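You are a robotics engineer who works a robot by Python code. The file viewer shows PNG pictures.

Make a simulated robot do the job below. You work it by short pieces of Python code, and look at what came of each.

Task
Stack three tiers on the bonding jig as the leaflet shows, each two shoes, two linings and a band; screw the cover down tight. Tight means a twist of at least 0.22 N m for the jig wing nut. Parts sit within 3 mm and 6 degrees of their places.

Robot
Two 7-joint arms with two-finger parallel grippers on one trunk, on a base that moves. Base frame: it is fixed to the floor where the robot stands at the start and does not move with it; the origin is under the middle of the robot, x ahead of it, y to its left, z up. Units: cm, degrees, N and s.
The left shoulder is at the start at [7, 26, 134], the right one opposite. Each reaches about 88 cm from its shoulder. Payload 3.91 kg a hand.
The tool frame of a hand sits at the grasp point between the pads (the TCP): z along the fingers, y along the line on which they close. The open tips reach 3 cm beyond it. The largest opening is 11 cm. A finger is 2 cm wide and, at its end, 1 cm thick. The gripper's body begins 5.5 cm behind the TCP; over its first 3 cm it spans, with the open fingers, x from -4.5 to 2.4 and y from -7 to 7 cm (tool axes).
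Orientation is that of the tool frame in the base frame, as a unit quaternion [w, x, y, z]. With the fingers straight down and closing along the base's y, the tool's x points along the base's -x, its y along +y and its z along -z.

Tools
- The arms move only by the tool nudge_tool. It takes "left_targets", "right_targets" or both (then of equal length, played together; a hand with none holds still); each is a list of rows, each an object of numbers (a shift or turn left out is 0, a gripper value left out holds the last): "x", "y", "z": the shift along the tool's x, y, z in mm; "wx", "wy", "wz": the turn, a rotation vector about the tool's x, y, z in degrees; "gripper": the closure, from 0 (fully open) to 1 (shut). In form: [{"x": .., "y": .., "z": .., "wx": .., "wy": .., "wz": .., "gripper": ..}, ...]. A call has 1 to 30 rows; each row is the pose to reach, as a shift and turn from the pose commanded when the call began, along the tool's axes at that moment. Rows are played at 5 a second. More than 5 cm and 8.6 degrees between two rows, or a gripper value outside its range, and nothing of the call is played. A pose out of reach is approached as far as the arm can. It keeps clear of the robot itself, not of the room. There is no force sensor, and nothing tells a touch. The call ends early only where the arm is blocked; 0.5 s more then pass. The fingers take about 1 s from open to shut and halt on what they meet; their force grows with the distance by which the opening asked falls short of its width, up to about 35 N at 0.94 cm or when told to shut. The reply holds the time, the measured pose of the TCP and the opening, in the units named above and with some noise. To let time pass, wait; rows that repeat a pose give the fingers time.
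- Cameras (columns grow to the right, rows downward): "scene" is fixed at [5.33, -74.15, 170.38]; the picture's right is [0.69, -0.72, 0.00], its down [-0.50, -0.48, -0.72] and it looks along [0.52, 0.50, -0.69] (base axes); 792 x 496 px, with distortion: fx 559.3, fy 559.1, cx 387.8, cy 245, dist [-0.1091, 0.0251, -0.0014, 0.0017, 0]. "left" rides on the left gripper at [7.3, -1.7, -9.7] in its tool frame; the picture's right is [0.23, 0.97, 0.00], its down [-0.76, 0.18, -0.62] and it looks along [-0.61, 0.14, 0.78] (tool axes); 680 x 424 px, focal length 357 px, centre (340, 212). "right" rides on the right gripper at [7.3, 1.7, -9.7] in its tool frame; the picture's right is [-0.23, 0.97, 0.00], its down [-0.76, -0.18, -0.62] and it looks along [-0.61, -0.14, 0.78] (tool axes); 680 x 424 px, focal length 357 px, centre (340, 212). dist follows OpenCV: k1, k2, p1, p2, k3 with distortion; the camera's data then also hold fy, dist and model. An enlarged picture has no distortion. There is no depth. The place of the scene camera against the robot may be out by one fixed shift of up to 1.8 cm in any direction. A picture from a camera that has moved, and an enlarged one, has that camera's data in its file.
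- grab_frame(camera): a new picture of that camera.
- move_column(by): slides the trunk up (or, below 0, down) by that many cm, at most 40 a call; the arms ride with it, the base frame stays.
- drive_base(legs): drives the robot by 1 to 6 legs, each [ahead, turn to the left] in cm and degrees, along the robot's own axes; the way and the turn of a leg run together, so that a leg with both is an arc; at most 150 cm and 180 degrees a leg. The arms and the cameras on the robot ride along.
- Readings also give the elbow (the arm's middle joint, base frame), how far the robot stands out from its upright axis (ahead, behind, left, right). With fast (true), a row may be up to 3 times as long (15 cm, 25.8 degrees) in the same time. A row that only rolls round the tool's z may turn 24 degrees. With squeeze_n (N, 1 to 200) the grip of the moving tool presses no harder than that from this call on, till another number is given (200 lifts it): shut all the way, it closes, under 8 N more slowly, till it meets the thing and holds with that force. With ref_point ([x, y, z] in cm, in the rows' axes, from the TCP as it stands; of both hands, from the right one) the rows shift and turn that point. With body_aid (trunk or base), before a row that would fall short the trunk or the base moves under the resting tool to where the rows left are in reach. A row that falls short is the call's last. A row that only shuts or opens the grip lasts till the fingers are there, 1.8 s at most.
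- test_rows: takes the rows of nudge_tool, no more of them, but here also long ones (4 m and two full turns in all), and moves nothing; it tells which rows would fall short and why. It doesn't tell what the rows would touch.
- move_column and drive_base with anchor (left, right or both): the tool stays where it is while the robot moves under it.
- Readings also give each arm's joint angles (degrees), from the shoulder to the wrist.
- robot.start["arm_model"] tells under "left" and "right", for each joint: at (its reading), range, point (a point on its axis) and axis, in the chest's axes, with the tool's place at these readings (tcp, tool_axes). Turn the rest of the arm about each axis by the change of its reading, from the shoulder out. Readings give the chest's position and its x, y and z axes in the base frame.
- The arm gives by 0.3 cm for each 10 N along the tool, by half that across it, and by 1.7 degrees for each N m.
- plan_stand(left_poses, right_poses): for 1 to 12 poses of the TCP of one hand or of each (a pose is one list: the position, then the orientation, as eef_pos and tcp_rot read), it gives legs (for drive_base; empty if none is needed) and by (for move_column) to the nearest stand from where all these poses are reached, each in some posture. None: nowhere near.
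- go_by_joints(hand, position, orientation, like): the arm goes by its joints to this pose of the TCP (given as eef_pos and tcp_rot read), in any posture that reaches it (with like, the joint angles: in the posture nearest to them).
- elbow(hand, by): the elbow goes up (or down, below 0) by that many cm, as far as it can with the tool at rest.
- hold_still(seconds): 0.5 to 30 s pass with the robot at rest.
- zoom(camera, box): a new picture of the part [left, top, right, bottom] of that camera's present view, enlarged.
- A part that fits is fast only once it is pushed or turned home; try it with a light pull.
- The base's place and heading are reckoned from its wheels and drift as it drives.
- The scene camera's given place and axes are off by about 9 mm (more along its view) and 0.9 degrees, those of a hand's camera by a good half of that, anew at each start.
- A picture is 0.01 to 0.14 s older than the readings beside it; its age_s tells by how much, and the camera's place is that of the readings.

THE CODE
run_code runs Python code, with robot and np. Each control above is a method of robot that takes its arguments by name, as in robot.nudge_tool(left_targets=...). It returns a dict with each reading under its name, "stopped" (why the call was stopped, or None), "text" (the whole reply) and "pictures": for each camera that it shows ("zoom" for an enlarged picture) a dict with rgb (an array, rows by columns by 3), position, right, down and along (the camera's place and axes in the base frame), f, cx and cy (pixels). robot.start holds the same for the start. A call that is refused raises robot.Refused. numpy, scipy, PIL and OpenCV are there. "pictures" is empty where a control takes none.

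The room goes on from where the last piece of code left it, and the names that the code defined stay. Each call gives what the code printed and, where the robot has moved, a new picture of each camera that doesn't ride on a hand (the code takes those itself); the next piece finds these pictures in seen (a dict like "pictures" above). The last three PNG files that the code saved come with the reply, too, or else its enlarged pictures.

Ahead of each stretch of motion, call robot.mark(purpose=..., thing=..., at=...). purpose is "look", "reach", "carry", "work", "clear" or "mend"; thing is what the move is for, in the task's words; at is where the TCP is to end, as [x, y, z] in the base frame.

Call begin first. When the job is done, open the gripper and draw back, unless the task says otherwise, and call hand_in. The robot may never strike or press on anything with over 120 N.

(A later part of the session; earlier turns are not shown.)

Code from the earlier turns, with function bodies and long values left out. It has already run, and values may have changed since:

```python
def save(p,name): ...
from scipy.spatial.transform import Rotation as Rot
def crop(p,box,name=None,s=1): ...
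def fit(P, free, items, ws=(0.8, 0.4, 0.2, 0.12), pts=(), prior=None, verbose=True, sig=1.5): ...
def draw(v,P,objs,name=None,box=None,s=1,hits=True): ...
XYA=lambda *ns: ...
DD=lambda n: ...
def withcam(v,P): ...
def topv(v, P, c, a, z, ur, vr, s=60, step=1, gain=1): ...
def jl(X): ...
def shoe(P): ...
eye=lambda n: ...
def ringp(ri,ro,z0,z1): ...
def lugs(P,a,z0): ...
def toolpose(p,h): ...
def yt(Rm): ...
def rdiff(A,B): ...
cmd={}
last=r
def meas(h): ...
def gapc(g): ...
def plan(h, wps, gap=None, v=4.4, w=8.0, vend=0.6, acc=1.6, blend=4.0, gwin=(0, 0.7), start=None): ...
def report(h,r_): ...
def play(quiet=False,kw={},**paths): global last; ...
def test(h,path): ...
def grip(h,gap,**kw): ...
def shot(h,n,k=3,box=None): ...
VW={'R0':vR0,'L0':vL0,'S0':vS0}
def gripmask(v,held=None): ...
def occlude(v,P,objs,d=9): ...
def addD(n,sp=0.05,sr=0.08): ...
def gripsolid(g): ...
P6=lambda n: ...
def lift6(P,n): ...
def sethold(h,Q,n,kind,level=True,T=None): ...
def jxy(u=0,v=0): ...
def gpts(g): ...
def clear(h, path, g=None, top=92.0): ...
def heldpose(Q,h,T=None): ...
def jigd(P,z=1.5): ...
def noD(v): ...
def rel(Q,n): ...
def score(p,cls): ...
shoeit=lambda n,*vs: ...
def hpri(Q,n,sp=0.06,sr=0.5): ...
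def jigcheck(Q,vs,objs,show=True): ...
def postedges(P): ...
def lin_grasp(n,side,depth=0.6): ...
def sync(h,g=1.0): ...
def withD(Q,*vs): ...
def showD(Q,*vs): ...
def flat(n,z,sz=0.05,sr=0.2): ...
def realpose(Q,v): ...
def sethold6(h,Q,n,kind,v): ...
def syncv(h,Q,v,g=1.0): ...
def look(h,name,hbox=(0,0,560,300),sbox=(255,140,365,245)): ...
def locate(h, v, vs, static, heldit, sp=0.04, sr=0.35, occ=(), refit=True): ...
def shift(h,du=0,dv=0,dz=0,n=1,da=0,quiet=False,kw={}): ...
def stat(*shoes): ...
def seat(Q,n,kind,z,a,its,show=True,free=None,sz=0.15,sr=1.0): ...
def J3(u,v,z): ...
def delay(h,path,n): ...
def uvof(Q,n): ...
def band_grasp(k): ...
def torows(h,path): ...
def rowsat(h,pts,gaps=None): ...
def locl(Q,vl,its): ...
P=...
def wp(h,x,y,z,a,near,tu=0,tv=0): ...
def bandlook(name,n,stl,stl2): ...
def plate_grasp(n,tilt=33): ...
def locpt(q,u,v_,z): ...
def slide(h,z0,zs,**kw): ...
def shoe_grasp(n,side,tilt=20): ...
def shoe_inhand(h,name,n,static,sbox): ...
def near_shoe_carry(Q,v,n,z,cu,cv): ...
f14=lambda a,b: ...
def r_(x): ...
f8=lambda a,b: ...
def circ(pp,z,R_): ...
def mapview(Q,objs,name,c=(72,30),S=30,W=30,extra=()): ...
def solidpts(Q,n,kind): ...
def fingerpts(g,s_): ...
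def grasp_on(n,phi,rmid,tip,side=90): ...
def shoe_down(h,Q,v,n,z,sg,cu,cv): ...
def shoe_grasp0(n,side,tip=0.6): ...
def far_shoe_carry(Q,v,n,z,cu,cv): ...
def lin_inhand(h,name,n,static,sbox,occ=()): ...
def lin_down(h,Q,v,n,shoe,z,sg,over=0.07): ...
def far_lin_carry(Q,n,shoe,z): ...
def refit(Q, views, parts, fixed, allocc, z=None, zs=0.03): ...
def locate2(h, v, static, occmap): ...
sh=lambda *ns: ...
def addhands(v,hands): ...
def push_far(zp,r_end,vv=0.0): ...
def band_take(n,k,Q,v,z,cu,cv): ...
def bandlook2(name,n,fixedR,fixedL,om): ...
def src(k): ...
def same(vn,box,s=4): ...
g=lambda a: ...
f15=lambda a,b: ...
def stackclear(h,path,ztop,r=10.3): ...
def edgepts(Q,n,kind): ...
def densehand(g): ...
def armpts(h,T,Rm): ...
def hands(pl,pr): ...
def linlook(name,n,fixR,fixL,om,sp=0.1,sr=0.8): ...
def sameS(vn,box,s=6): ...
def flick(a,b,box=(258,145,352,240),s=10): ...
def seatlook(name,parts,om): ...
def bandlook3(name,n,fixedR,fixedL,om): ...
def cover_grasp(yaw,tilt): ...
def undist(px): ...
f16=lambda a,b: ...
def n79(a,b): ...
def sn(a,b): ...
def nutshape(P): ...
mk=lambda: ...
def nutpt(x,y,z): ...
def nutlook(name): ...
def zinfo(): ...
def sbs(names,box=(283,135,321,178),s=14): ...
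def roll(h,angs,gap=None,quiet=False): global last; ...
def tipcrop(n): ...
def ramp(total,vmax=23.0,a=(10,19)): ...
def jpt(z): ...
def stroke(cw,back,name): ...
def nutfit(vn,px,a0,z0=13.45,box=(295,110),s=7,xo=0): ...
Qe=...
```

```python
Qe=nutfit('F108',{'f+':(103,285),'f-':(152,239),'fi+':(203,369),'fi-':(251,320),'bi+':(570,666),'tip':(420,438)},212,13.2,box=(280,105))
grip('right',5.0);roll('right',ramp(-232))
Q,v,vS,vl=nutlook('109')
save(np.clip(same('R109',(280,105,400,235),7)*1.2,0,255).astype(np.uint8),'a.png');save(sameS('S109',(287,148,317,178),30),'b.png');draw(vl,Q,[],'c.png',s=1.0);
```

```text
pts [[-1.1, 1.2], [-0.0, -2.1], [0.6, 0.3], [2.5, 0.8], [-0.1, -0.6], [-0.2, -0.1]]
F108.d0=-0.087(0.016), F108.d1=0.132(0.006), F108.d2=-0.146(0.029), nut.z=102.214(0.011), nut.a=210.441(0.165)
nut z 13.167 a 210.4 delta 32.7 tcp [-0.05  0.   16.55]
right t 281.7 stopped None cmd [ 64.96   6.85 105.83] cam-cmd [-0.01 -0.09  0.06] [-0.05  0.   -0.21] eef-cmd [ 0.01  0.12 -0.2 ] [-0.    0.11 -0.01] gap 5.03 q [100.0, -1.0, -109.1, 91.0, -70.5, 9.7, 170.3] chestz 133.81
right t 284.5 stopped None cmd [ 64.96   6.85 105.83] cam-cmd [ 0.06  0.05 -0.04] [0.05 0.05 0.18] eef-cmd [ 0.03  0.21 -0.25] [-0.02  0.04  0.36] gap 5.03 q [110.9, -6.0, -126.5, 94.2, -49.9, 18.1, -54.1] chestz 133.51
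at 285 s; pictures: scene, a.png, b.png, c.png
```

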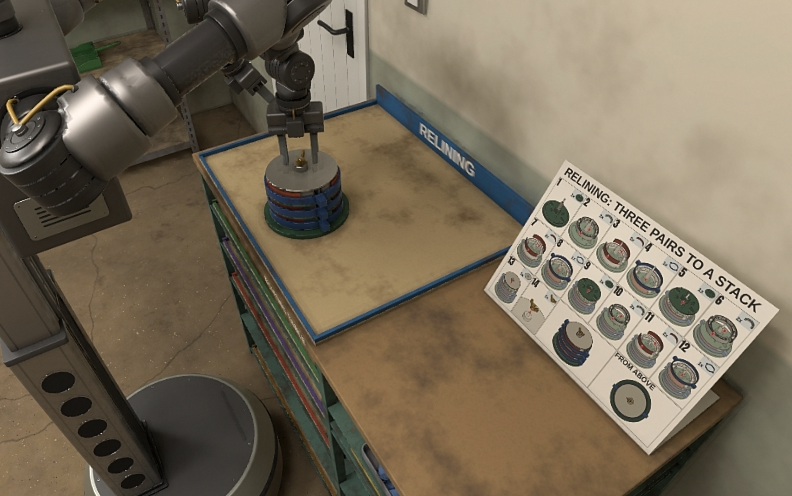

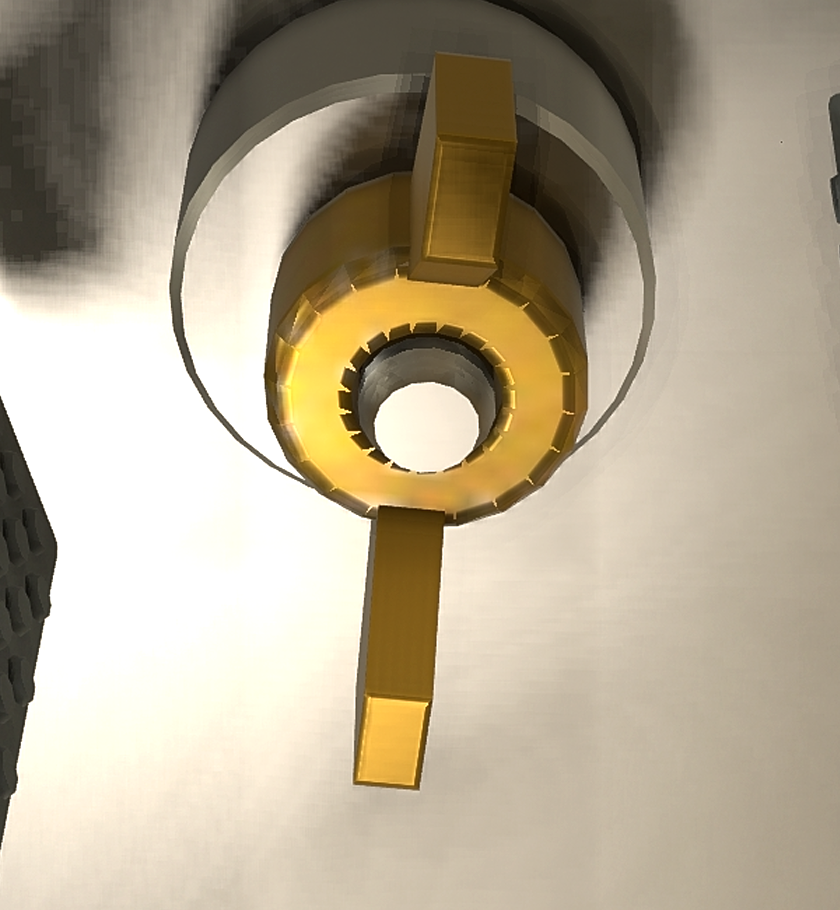

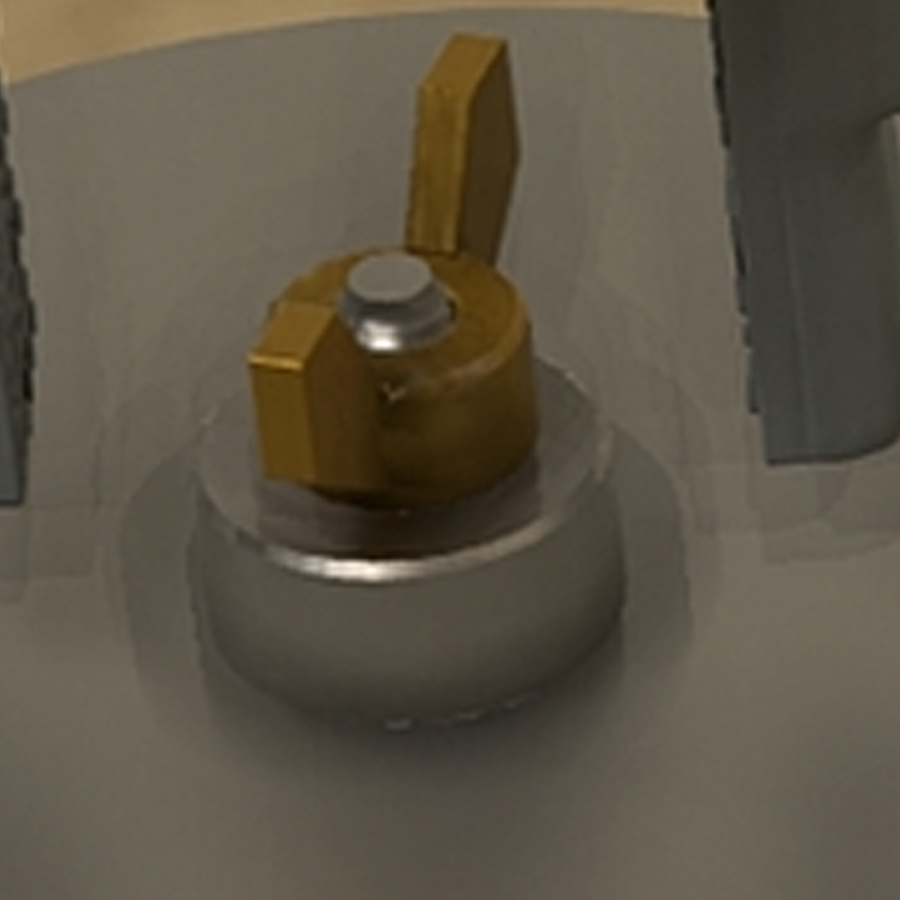

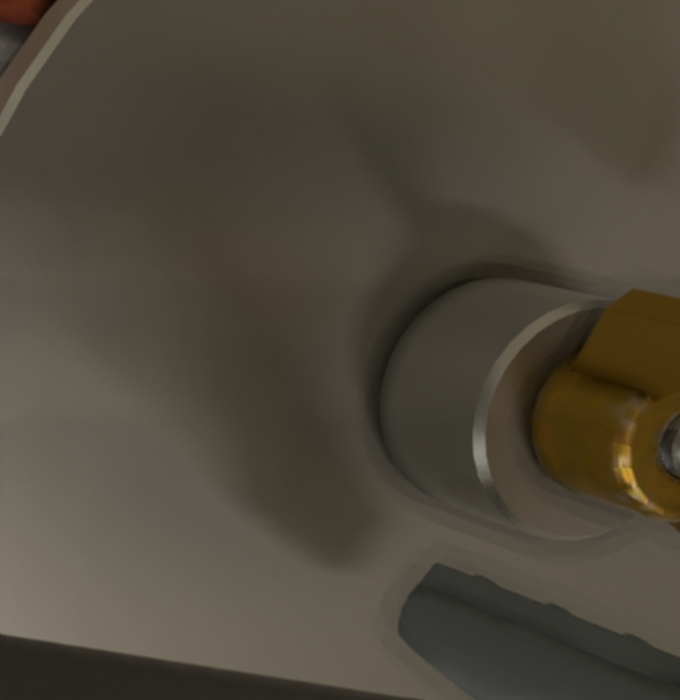

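```python
def twist():
    R_=Rot.from_quat(np.roll(last['right_tcp_rot'],-1)).as_matrix();return rdiff(R_,cmd['right']['R'])[2]
def wingpic(name):
    VW[name]=shot('right',name,5,[270,95,406,250]);return np.clip(same(name,(285,105,400,235),5)*1.1,0,255).astype(np.uint8)
print([k for k in last if 'right' in k])
grip('right',0);ims=[wingpic('F110')]
roll('right',[10,28,48,68,86,96]);ims.append(wingpic('F111'))
save(np.hstack(ims),'a.png')
```

```text
['right_eef_pos', 'right_tcp_rot', 'right_finger_gap', 'right_joint angles', 'right_elbow', "right joints allow a turn about the tool's z of"]
right t 286.1 stopped None cmd [ 64.96   6.85 105.83] cam-cmd [-0.02 -0.04  0.19] [-0.02  0.32 -0.04] eef-cmd [ 0.07  0.18 -0.24] [-0.06  0.15 -0.05] gap 1.68 q [110.8, -6.0, -126.5, 94.1, -49.9, 18.3, -53.9] chestz 133.5
right t 287.7 stopped None cmd [ 64.96   6.85 105.83] cam-cmd [0.1  0.15 0.01] [-0.11  0.12  0.16] eef-cmd [ 0.19  0.14 -0.2 ] [-0.03  0.2   0.15] gap 1.8 q [102.6, -1.9, -112.5, 91.4, -66.8, 12.2, 35.2] chestz 133.56
at 288 s; pictures: scene, a.png
```

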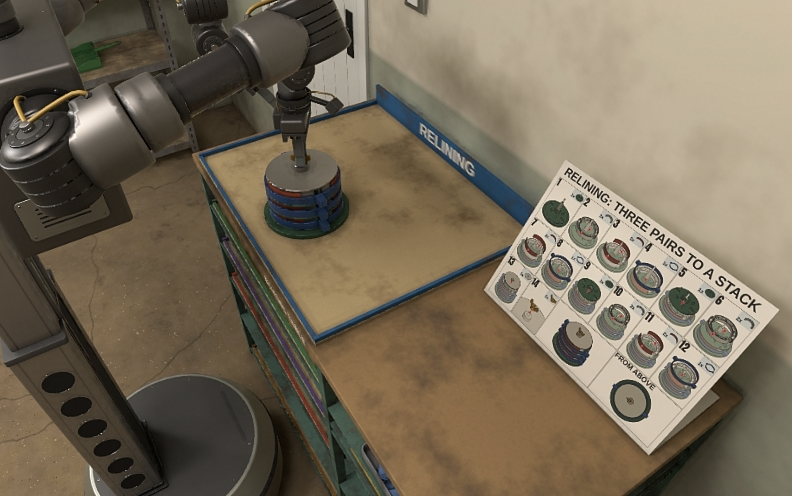

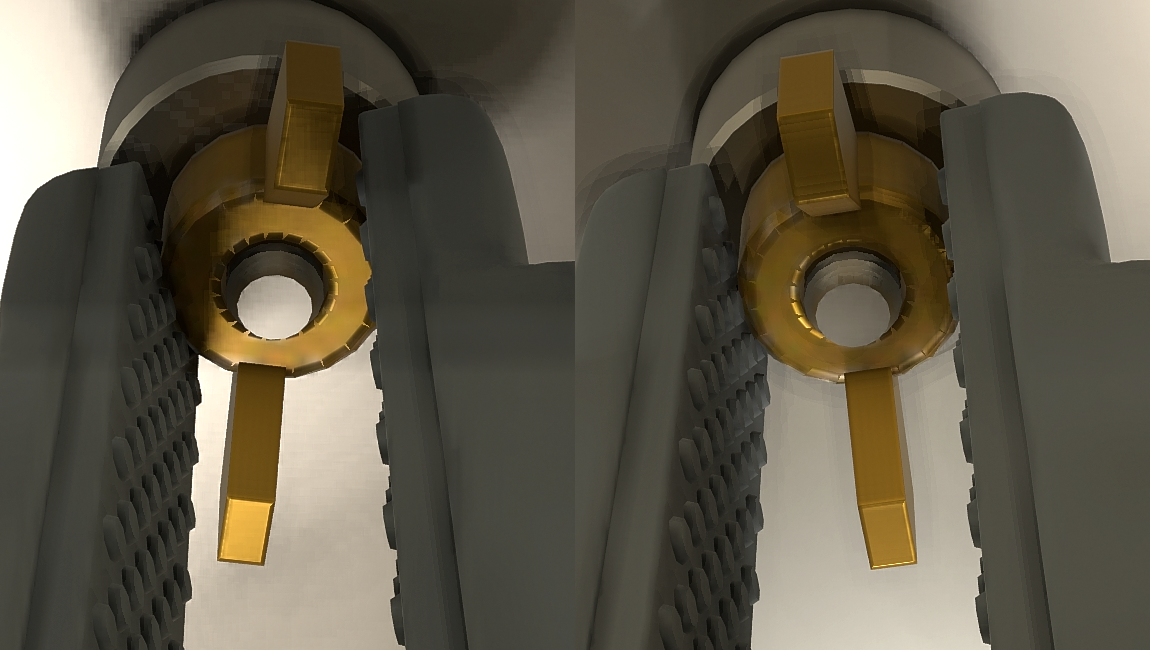

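```python
roll('right',[8,18,28,34]);print('twist',twist(),last['right_joint angles']);ims.append(wingpic('F112'))
vS=addhands(shot('scene','S112',6,[250,120,365,245]),['right'])
save(np.hstack(ims[-2:]),'a.png');save(flick('S95','S112'),'b.png')
```

```text
right t 289.0 stopped None cmd [ 64.96   6.85 105.83] cam-cmd [0.02 0.01 0.13] [-0.06  0.24  0.2 ] eef-cmd [ 0.01  0.15 -0.19] [0.03 0.17 0.44] gap 1.7 q [100.9, -1.3, -110.2, 90.9, -69.3, 10.8, 68.1] chestz 133.74
twist 0.4391681692093304 [100.9, -1.3, -110.2, 90.9, -69.3, 10.8, 68.1]
at 289 s; pictures: scene, a.png, b.png
```

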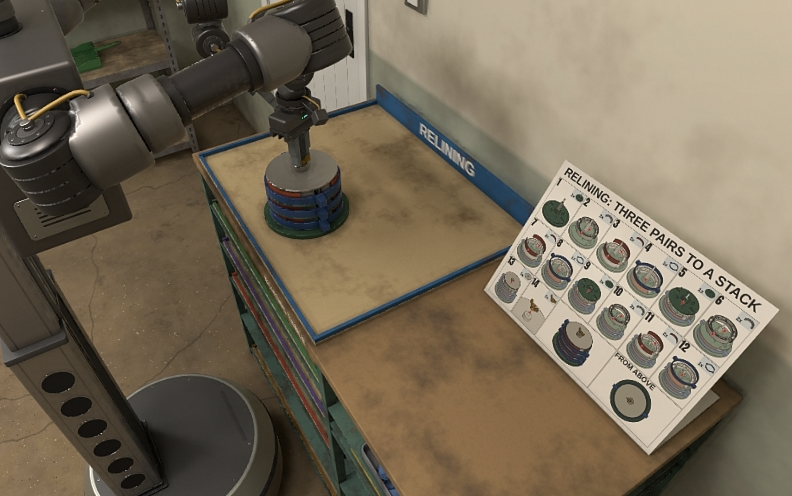

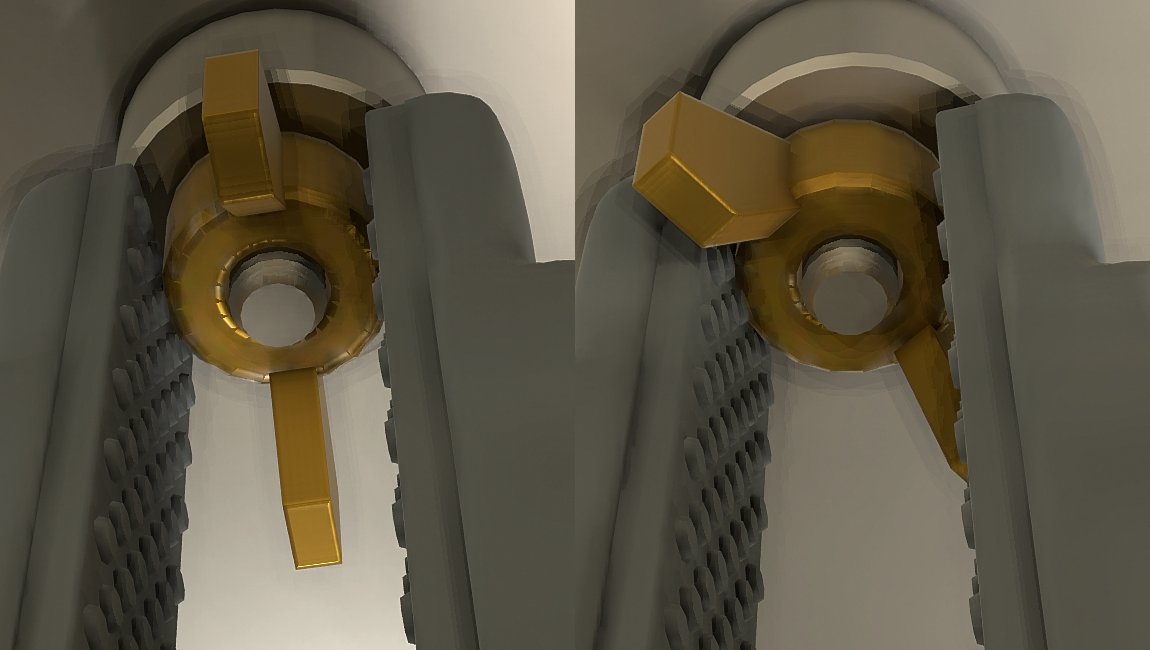

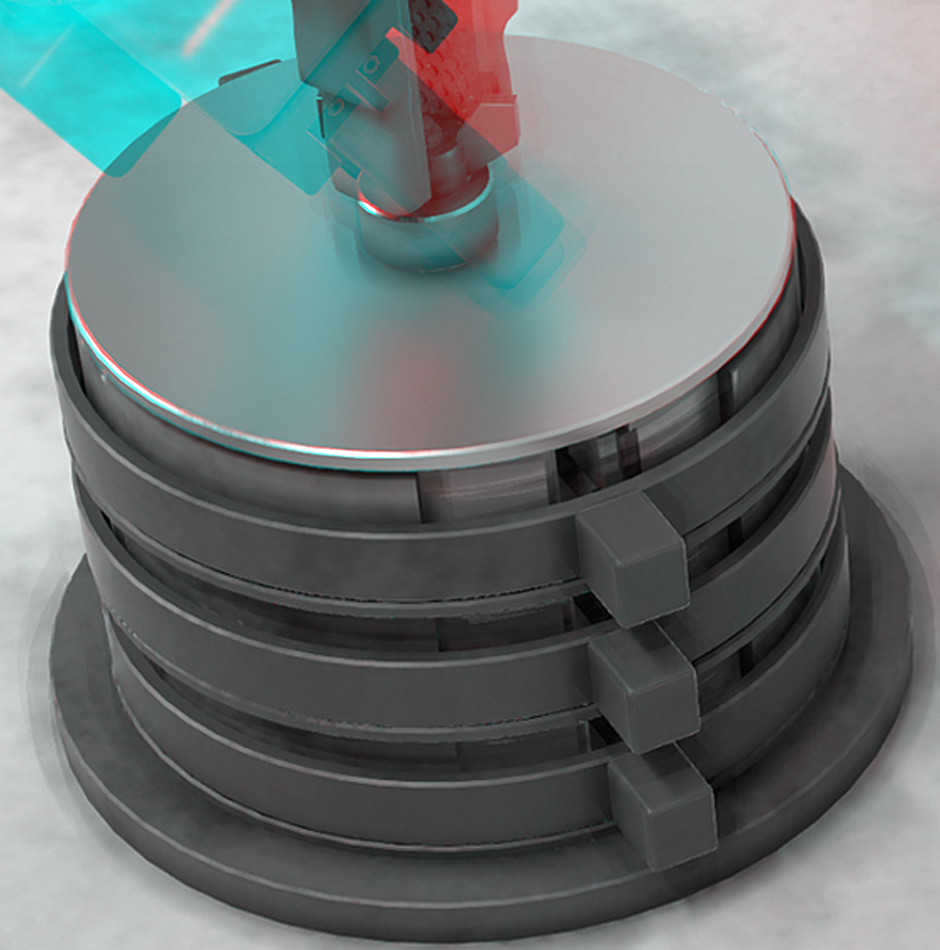

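```python
roll('right',[4,8]);print('twist',twist(),last['right_joint angles']);ims.append(wingpic('F113'))
vS=addhands(shot('scene','S113',6,[250,120,365,245]),['right'])
save(np.hstack(ims[-2:]),'a.png');save(flick('S112','S113'),'b.png')
```

```text
right t 290.5 stopped None cmd [ 64.96   6.85 105.83] cam-cmd [0.1  0.1  0.04] [0.   0.16 0.43] eef-cmd [ 0.01  0.16 -0.19] [0.04 0.16 0.64] gap 1.76 q [100.1, -1.1, -109.0, 90.6, -70.6, 10.1, 75.4] chestz 133.73
twist 0.6431579356380535 [100.1, -1.1, -109.0, 90.6, -70.6, 10.1, 75.4]
at 291 s; pictures: scene, a.png, b.png
```

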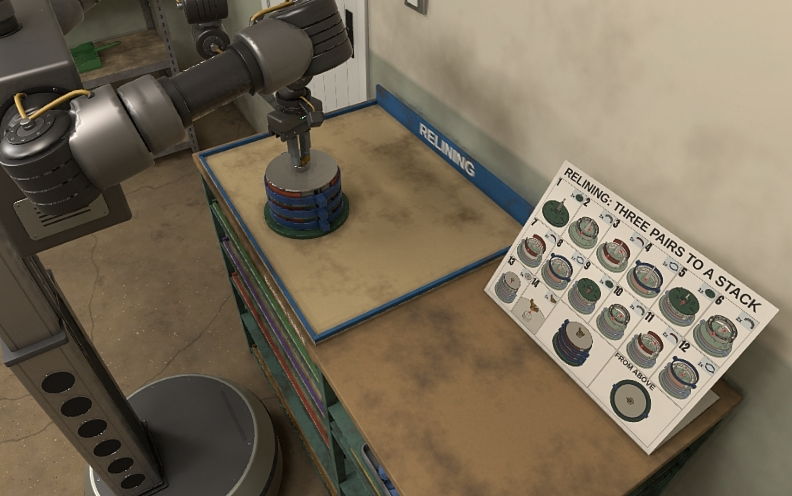

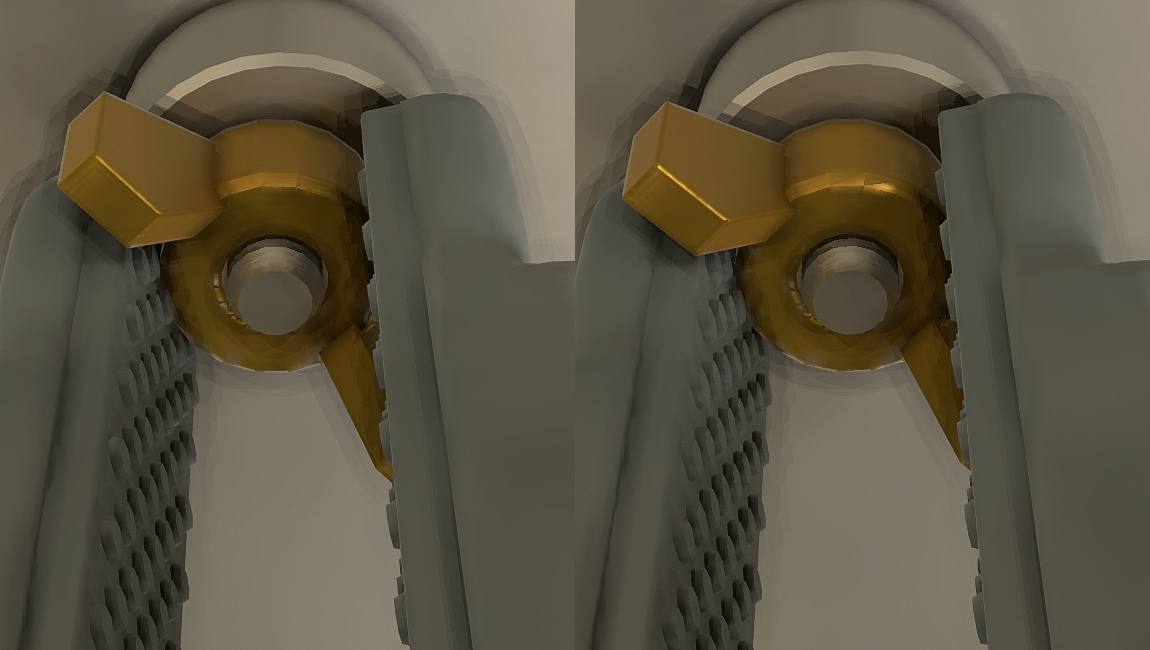

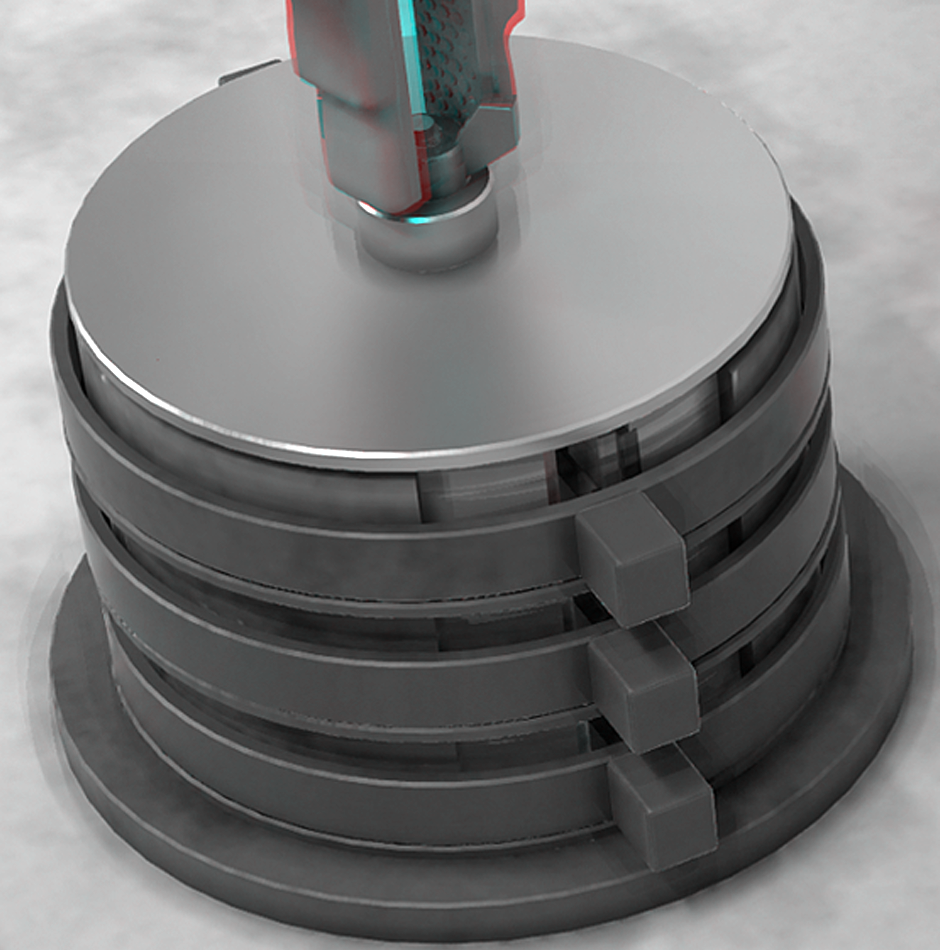

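```python
roll('right',[3.5,7]);print('twist',twist(),last['right_joint angles']);ims.append(wingpic('F114'))
vS=addhands(shot('scene','S114',6,[250,120,365,245]),['right'])
save(np.hstack(ims[-2:]),'a.png');save(flick('S112','S114'),'b.png')
```

```text
right t 291.4 stopped None cmd [ 64.96   6.85 105.83] cam-cmd [ 0.06 -0.01  0.15] [0.22 0.06 0.98] eef-cmd [ 0.    0.16 -0.19] [ 0.04 -0.01  1.24] gap 1.76 q [102.4, -1.6, -111.8, 91.5, -67.4, 12.0, 83.2] chestz 133.34
twist 1.2399129781646205 [102.4, -1.6, -111.8, 91.5, -67.4, 12.0, 83.2]
at 291 s; pictures: scene, a.png, b.png
```

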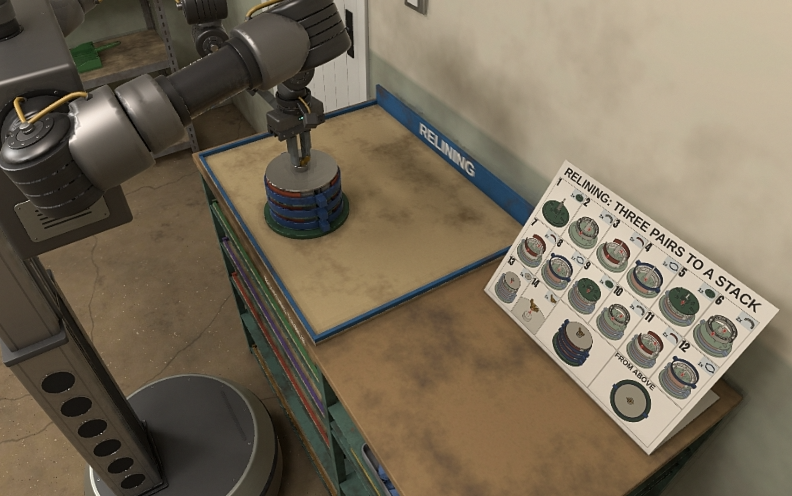

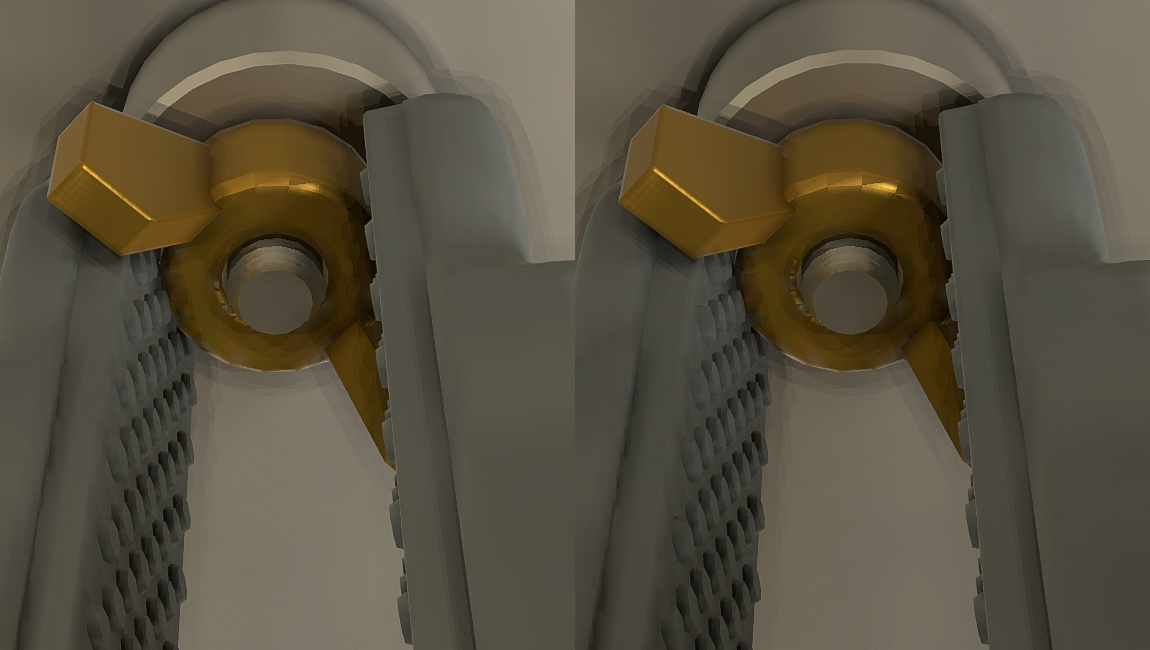

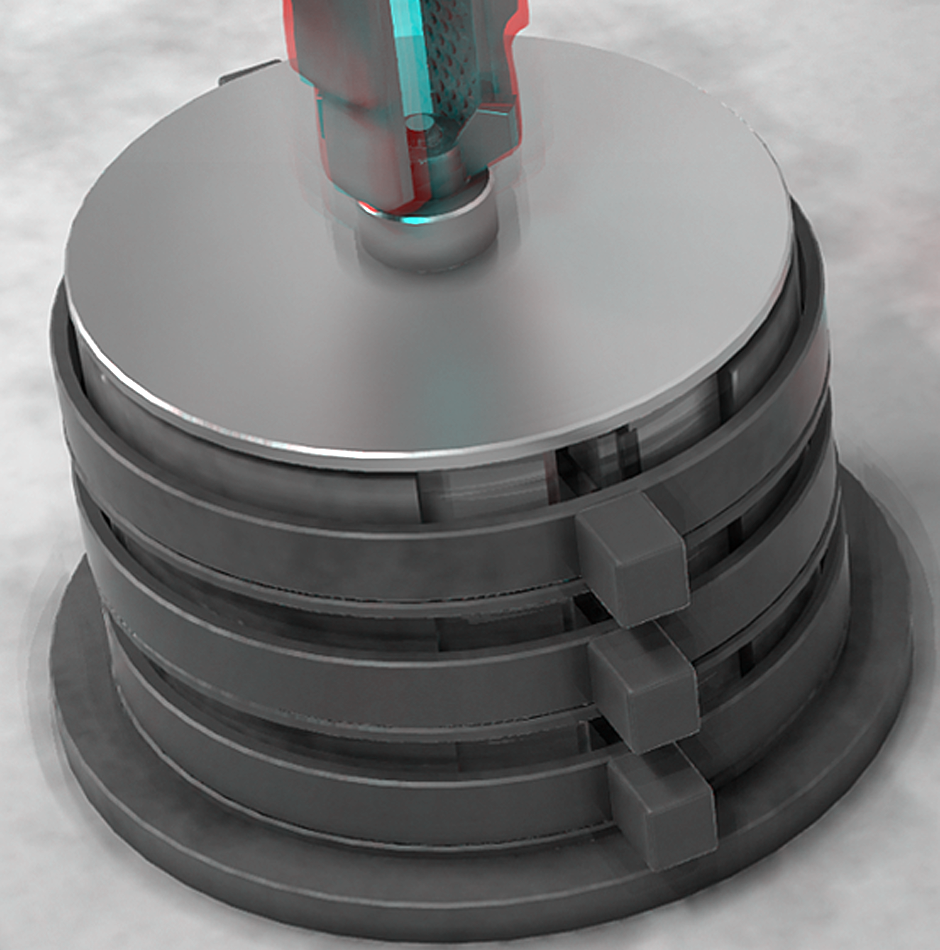

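```python
Tend=J3(0,-14,114)
robot.mark(purpose='clear',thing='wing nut',at=list(Tend))
grip('right',5.0);print('twist after letting go',twist());im=wingpic('F115')
c=cmd['right'];path=plan('right',[(c['T']+[0,0,5.5],c['yaw'],0),(Tend,c['yaw'],0)],blend=2.5);clear('right',path);test('right',path)
play(right=path)
v,vS=look('right','116',(0,0,680,300),(250,120,365,245));vl=gripmask(shot('left','L116',3,[300,0,680,340]))
save(np.hstack([ims[-1],im]),'a.png');crop(vS['p'],[0,0,2000,2000],'b.png',1.4);draw(vl,P,[],'c.png',s=0.8,hits=False);
```

```text
right t 292.1 stopped None cmd [ 64.96   6.85 105.83] cam-cmd [ 0.16  0.09 -0.2 ] [0.19 0.13 0.05] eef-cmd [ 0.05  0.1  -0.29] [0.05 0.15 0.27] gap 4.96 q [102.2, -1.5, -111.7, 91.4, -67.5, 11.8, 84.0] chestz 133.35
twist after letting go 0.268279965892761
hand-post [2.3, 4.4, 6.4, 9.1, 11.6, 13.4, 14.4]
hand z [104.4, 107.5, 109.1, 109.9, 110.4, 110.8, 111.0]
7 rows: every row is in reach
right t 294.0 stopped None cmd [ 61.43  -6.56 114.  ] cam-cmd [ 0.05  0.14 -0.05] [0.29 0.17 0.06] eef-cmd [ 0.08  0.22 -0.26] [ 0.16 -0.01  0.11] gap 4.96 q [114.3, 18.9, -113.3, 109.1, -68.2, 17.0, 79.8] chestz 133.48
at 294 s; pictures: scene, a.png, b.png, c.png
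```

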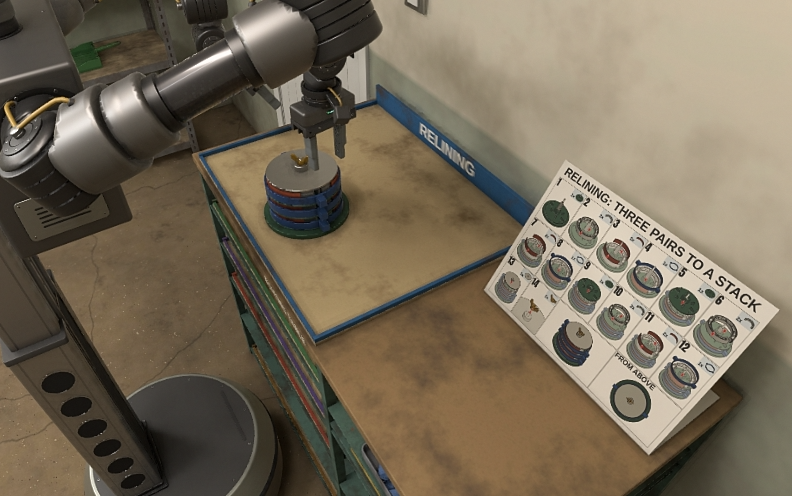

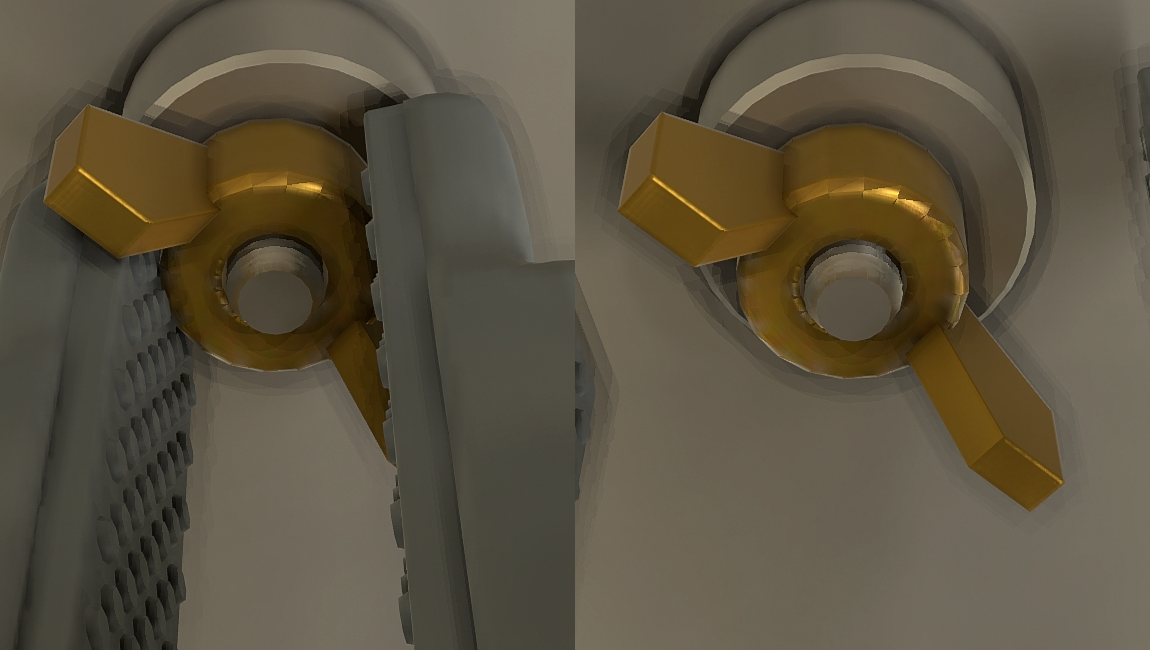

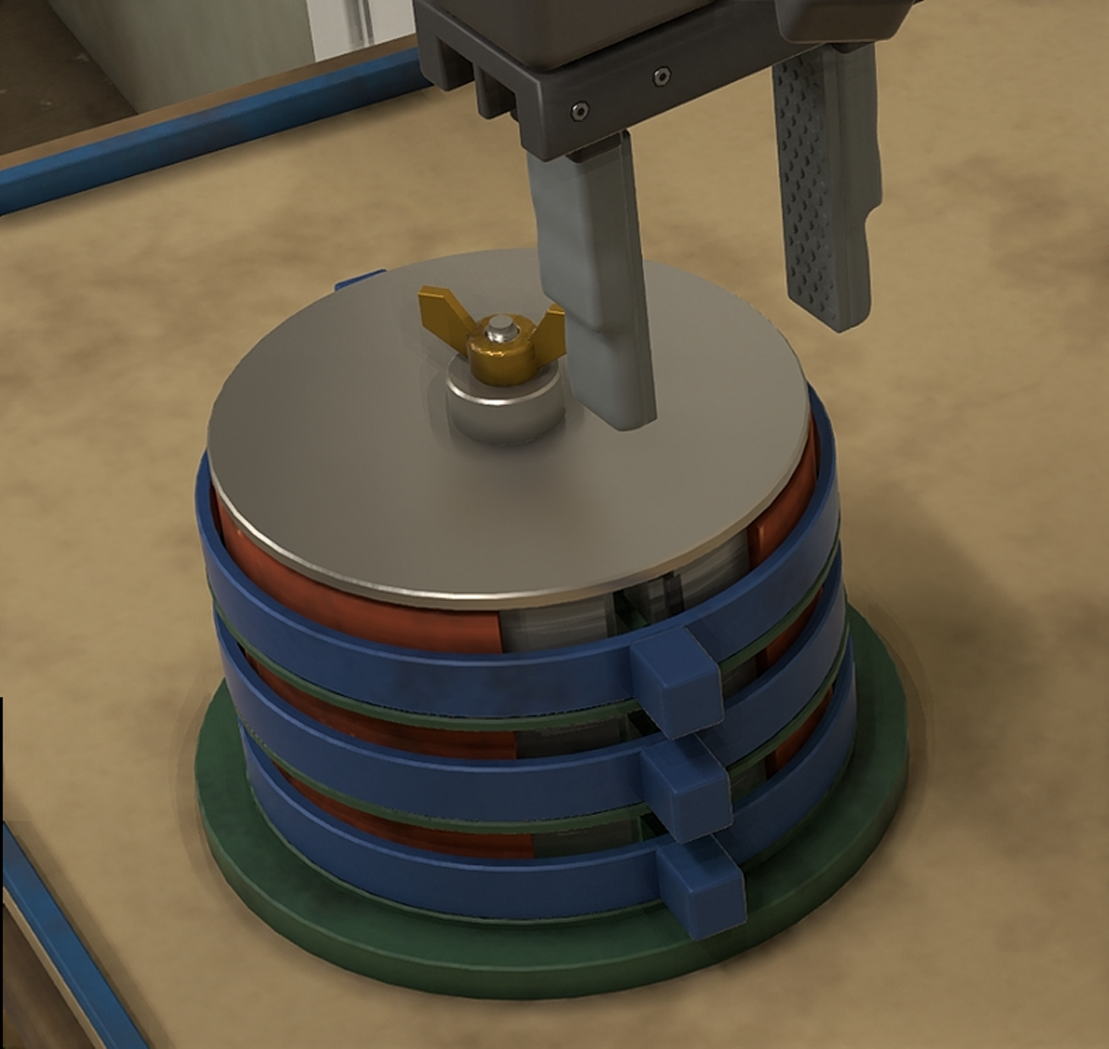

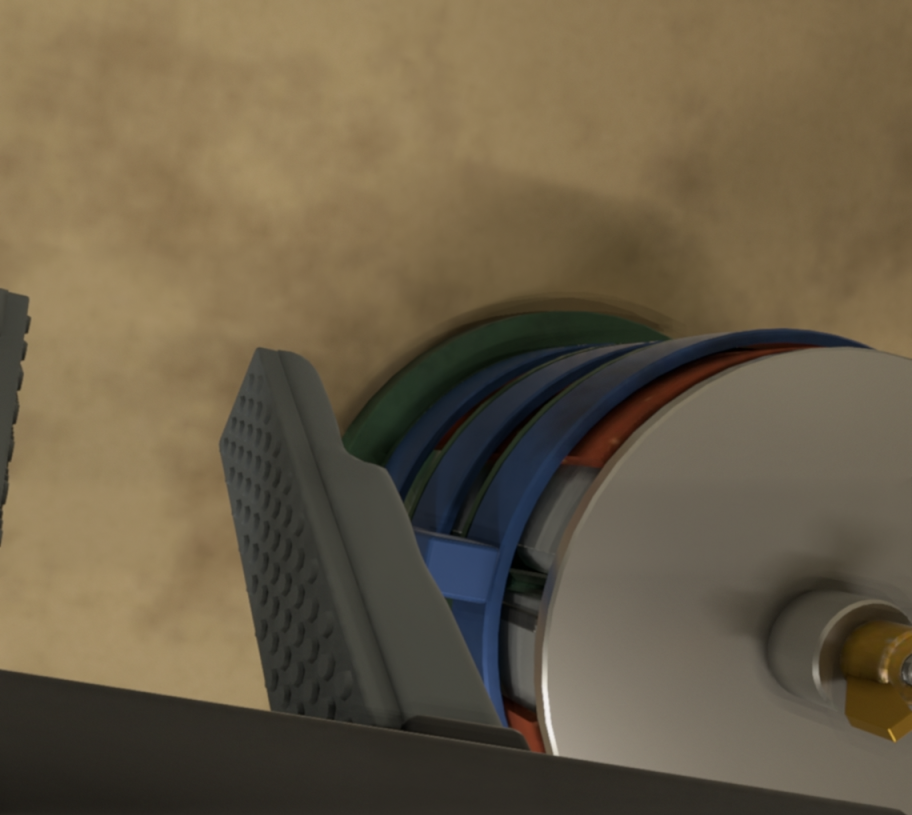

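```python
save(np.hstack([flick('S61','S116',s=8),flick('S89','S116',s=8)]),'a.png')
for n in('s1','s6','l5','l3','b2','pB','s2','s4','l6','l2','b1','pA','s3','s5','l4','l1','b0'):rel(P,n)
```

```text
s1 u,v= [0.054, -0.046] z=1.60 a=-0.19 tilt about u,v= [0.12, -0.0]
s6 u,v= [-0.087, -0.012] z=1.60 a=0.21 tilt about u,v= [-0.14, 0.22]
l5 u,v= [0.049, -0.078] z=1.59 a=0.15 tilt about u,v= [-0.09, 0.13]
l3 u,v= [-0.157, -0.022] z=1.58 a=-0.31 tilt about u,v= [0.08, -0.0]
b2 u,v= [0.004, 0.015] z=1.61 a=89.87 tilt about u,v= [0.02, 0.52]
pB u,v= [-0.03, 0.03] z=4.67 a=-0.00 tilt about u,v= [0.0, 0.01]
s2 u,v= [0.088, 0.072] z=4.92 a=0.33 tilt about u,v= [0.05, 0.06]
s4 u,v= [-0.154, 0.071] z=4.94 a=0.31 tilt about u,v= [0.06, -0.16]
l6 u,v= [0.051, 0.049] z=4.91 a=-0.11 tilt about u,v= [0.02, 0.06]
l2 u,v= [-0.167, 0.075] z=4.90 a=0.15 tilt about u,v= [0.07, -0.01]
b1 u,v= [-0.108, 0.016] z=4.90 a=89.91 tilt about u,v= [-0.07, 0.47]
pA u,v= [-0.096, -0.038] z=8.03 a=-0.00 tilt about u,v= [0.04, -0.0]
s3 u,v= [0.024, 0.055] z=8.40 a=0.40 tilt about u,v= [0.01, 0.01]
s5 u,v= [-0.08, 0.01] z=8.41 a=0.53 tilt about u,v= [-0.02, -0.01]
l4 u,v= [0.057, 0.152] z=8.36 a=0.06 tilt about u,v= [-0.0, 0.0]
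l1 u,v= [-0.118, 0.123] z=8.36 a=0.13 tilt about u,v= [-0.0, -0.0]
b0 u,v= [-0.069, 0.064] z=8.32 a=89.85 tilt about u,v= [-0.0, 0.06]
at 294 s; pictures: a.png
```

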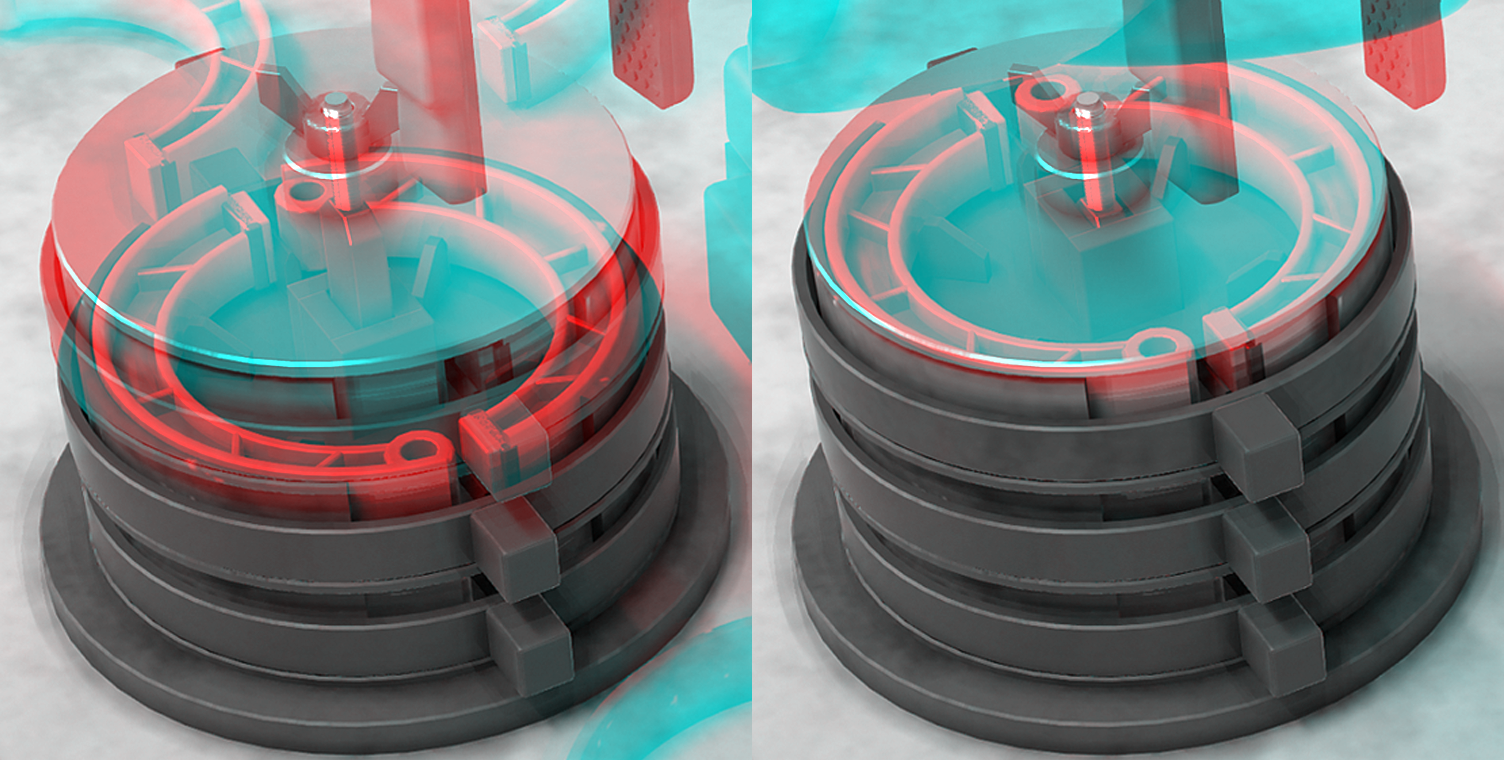

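Request:
hand_in()

```text
Handed in.
```

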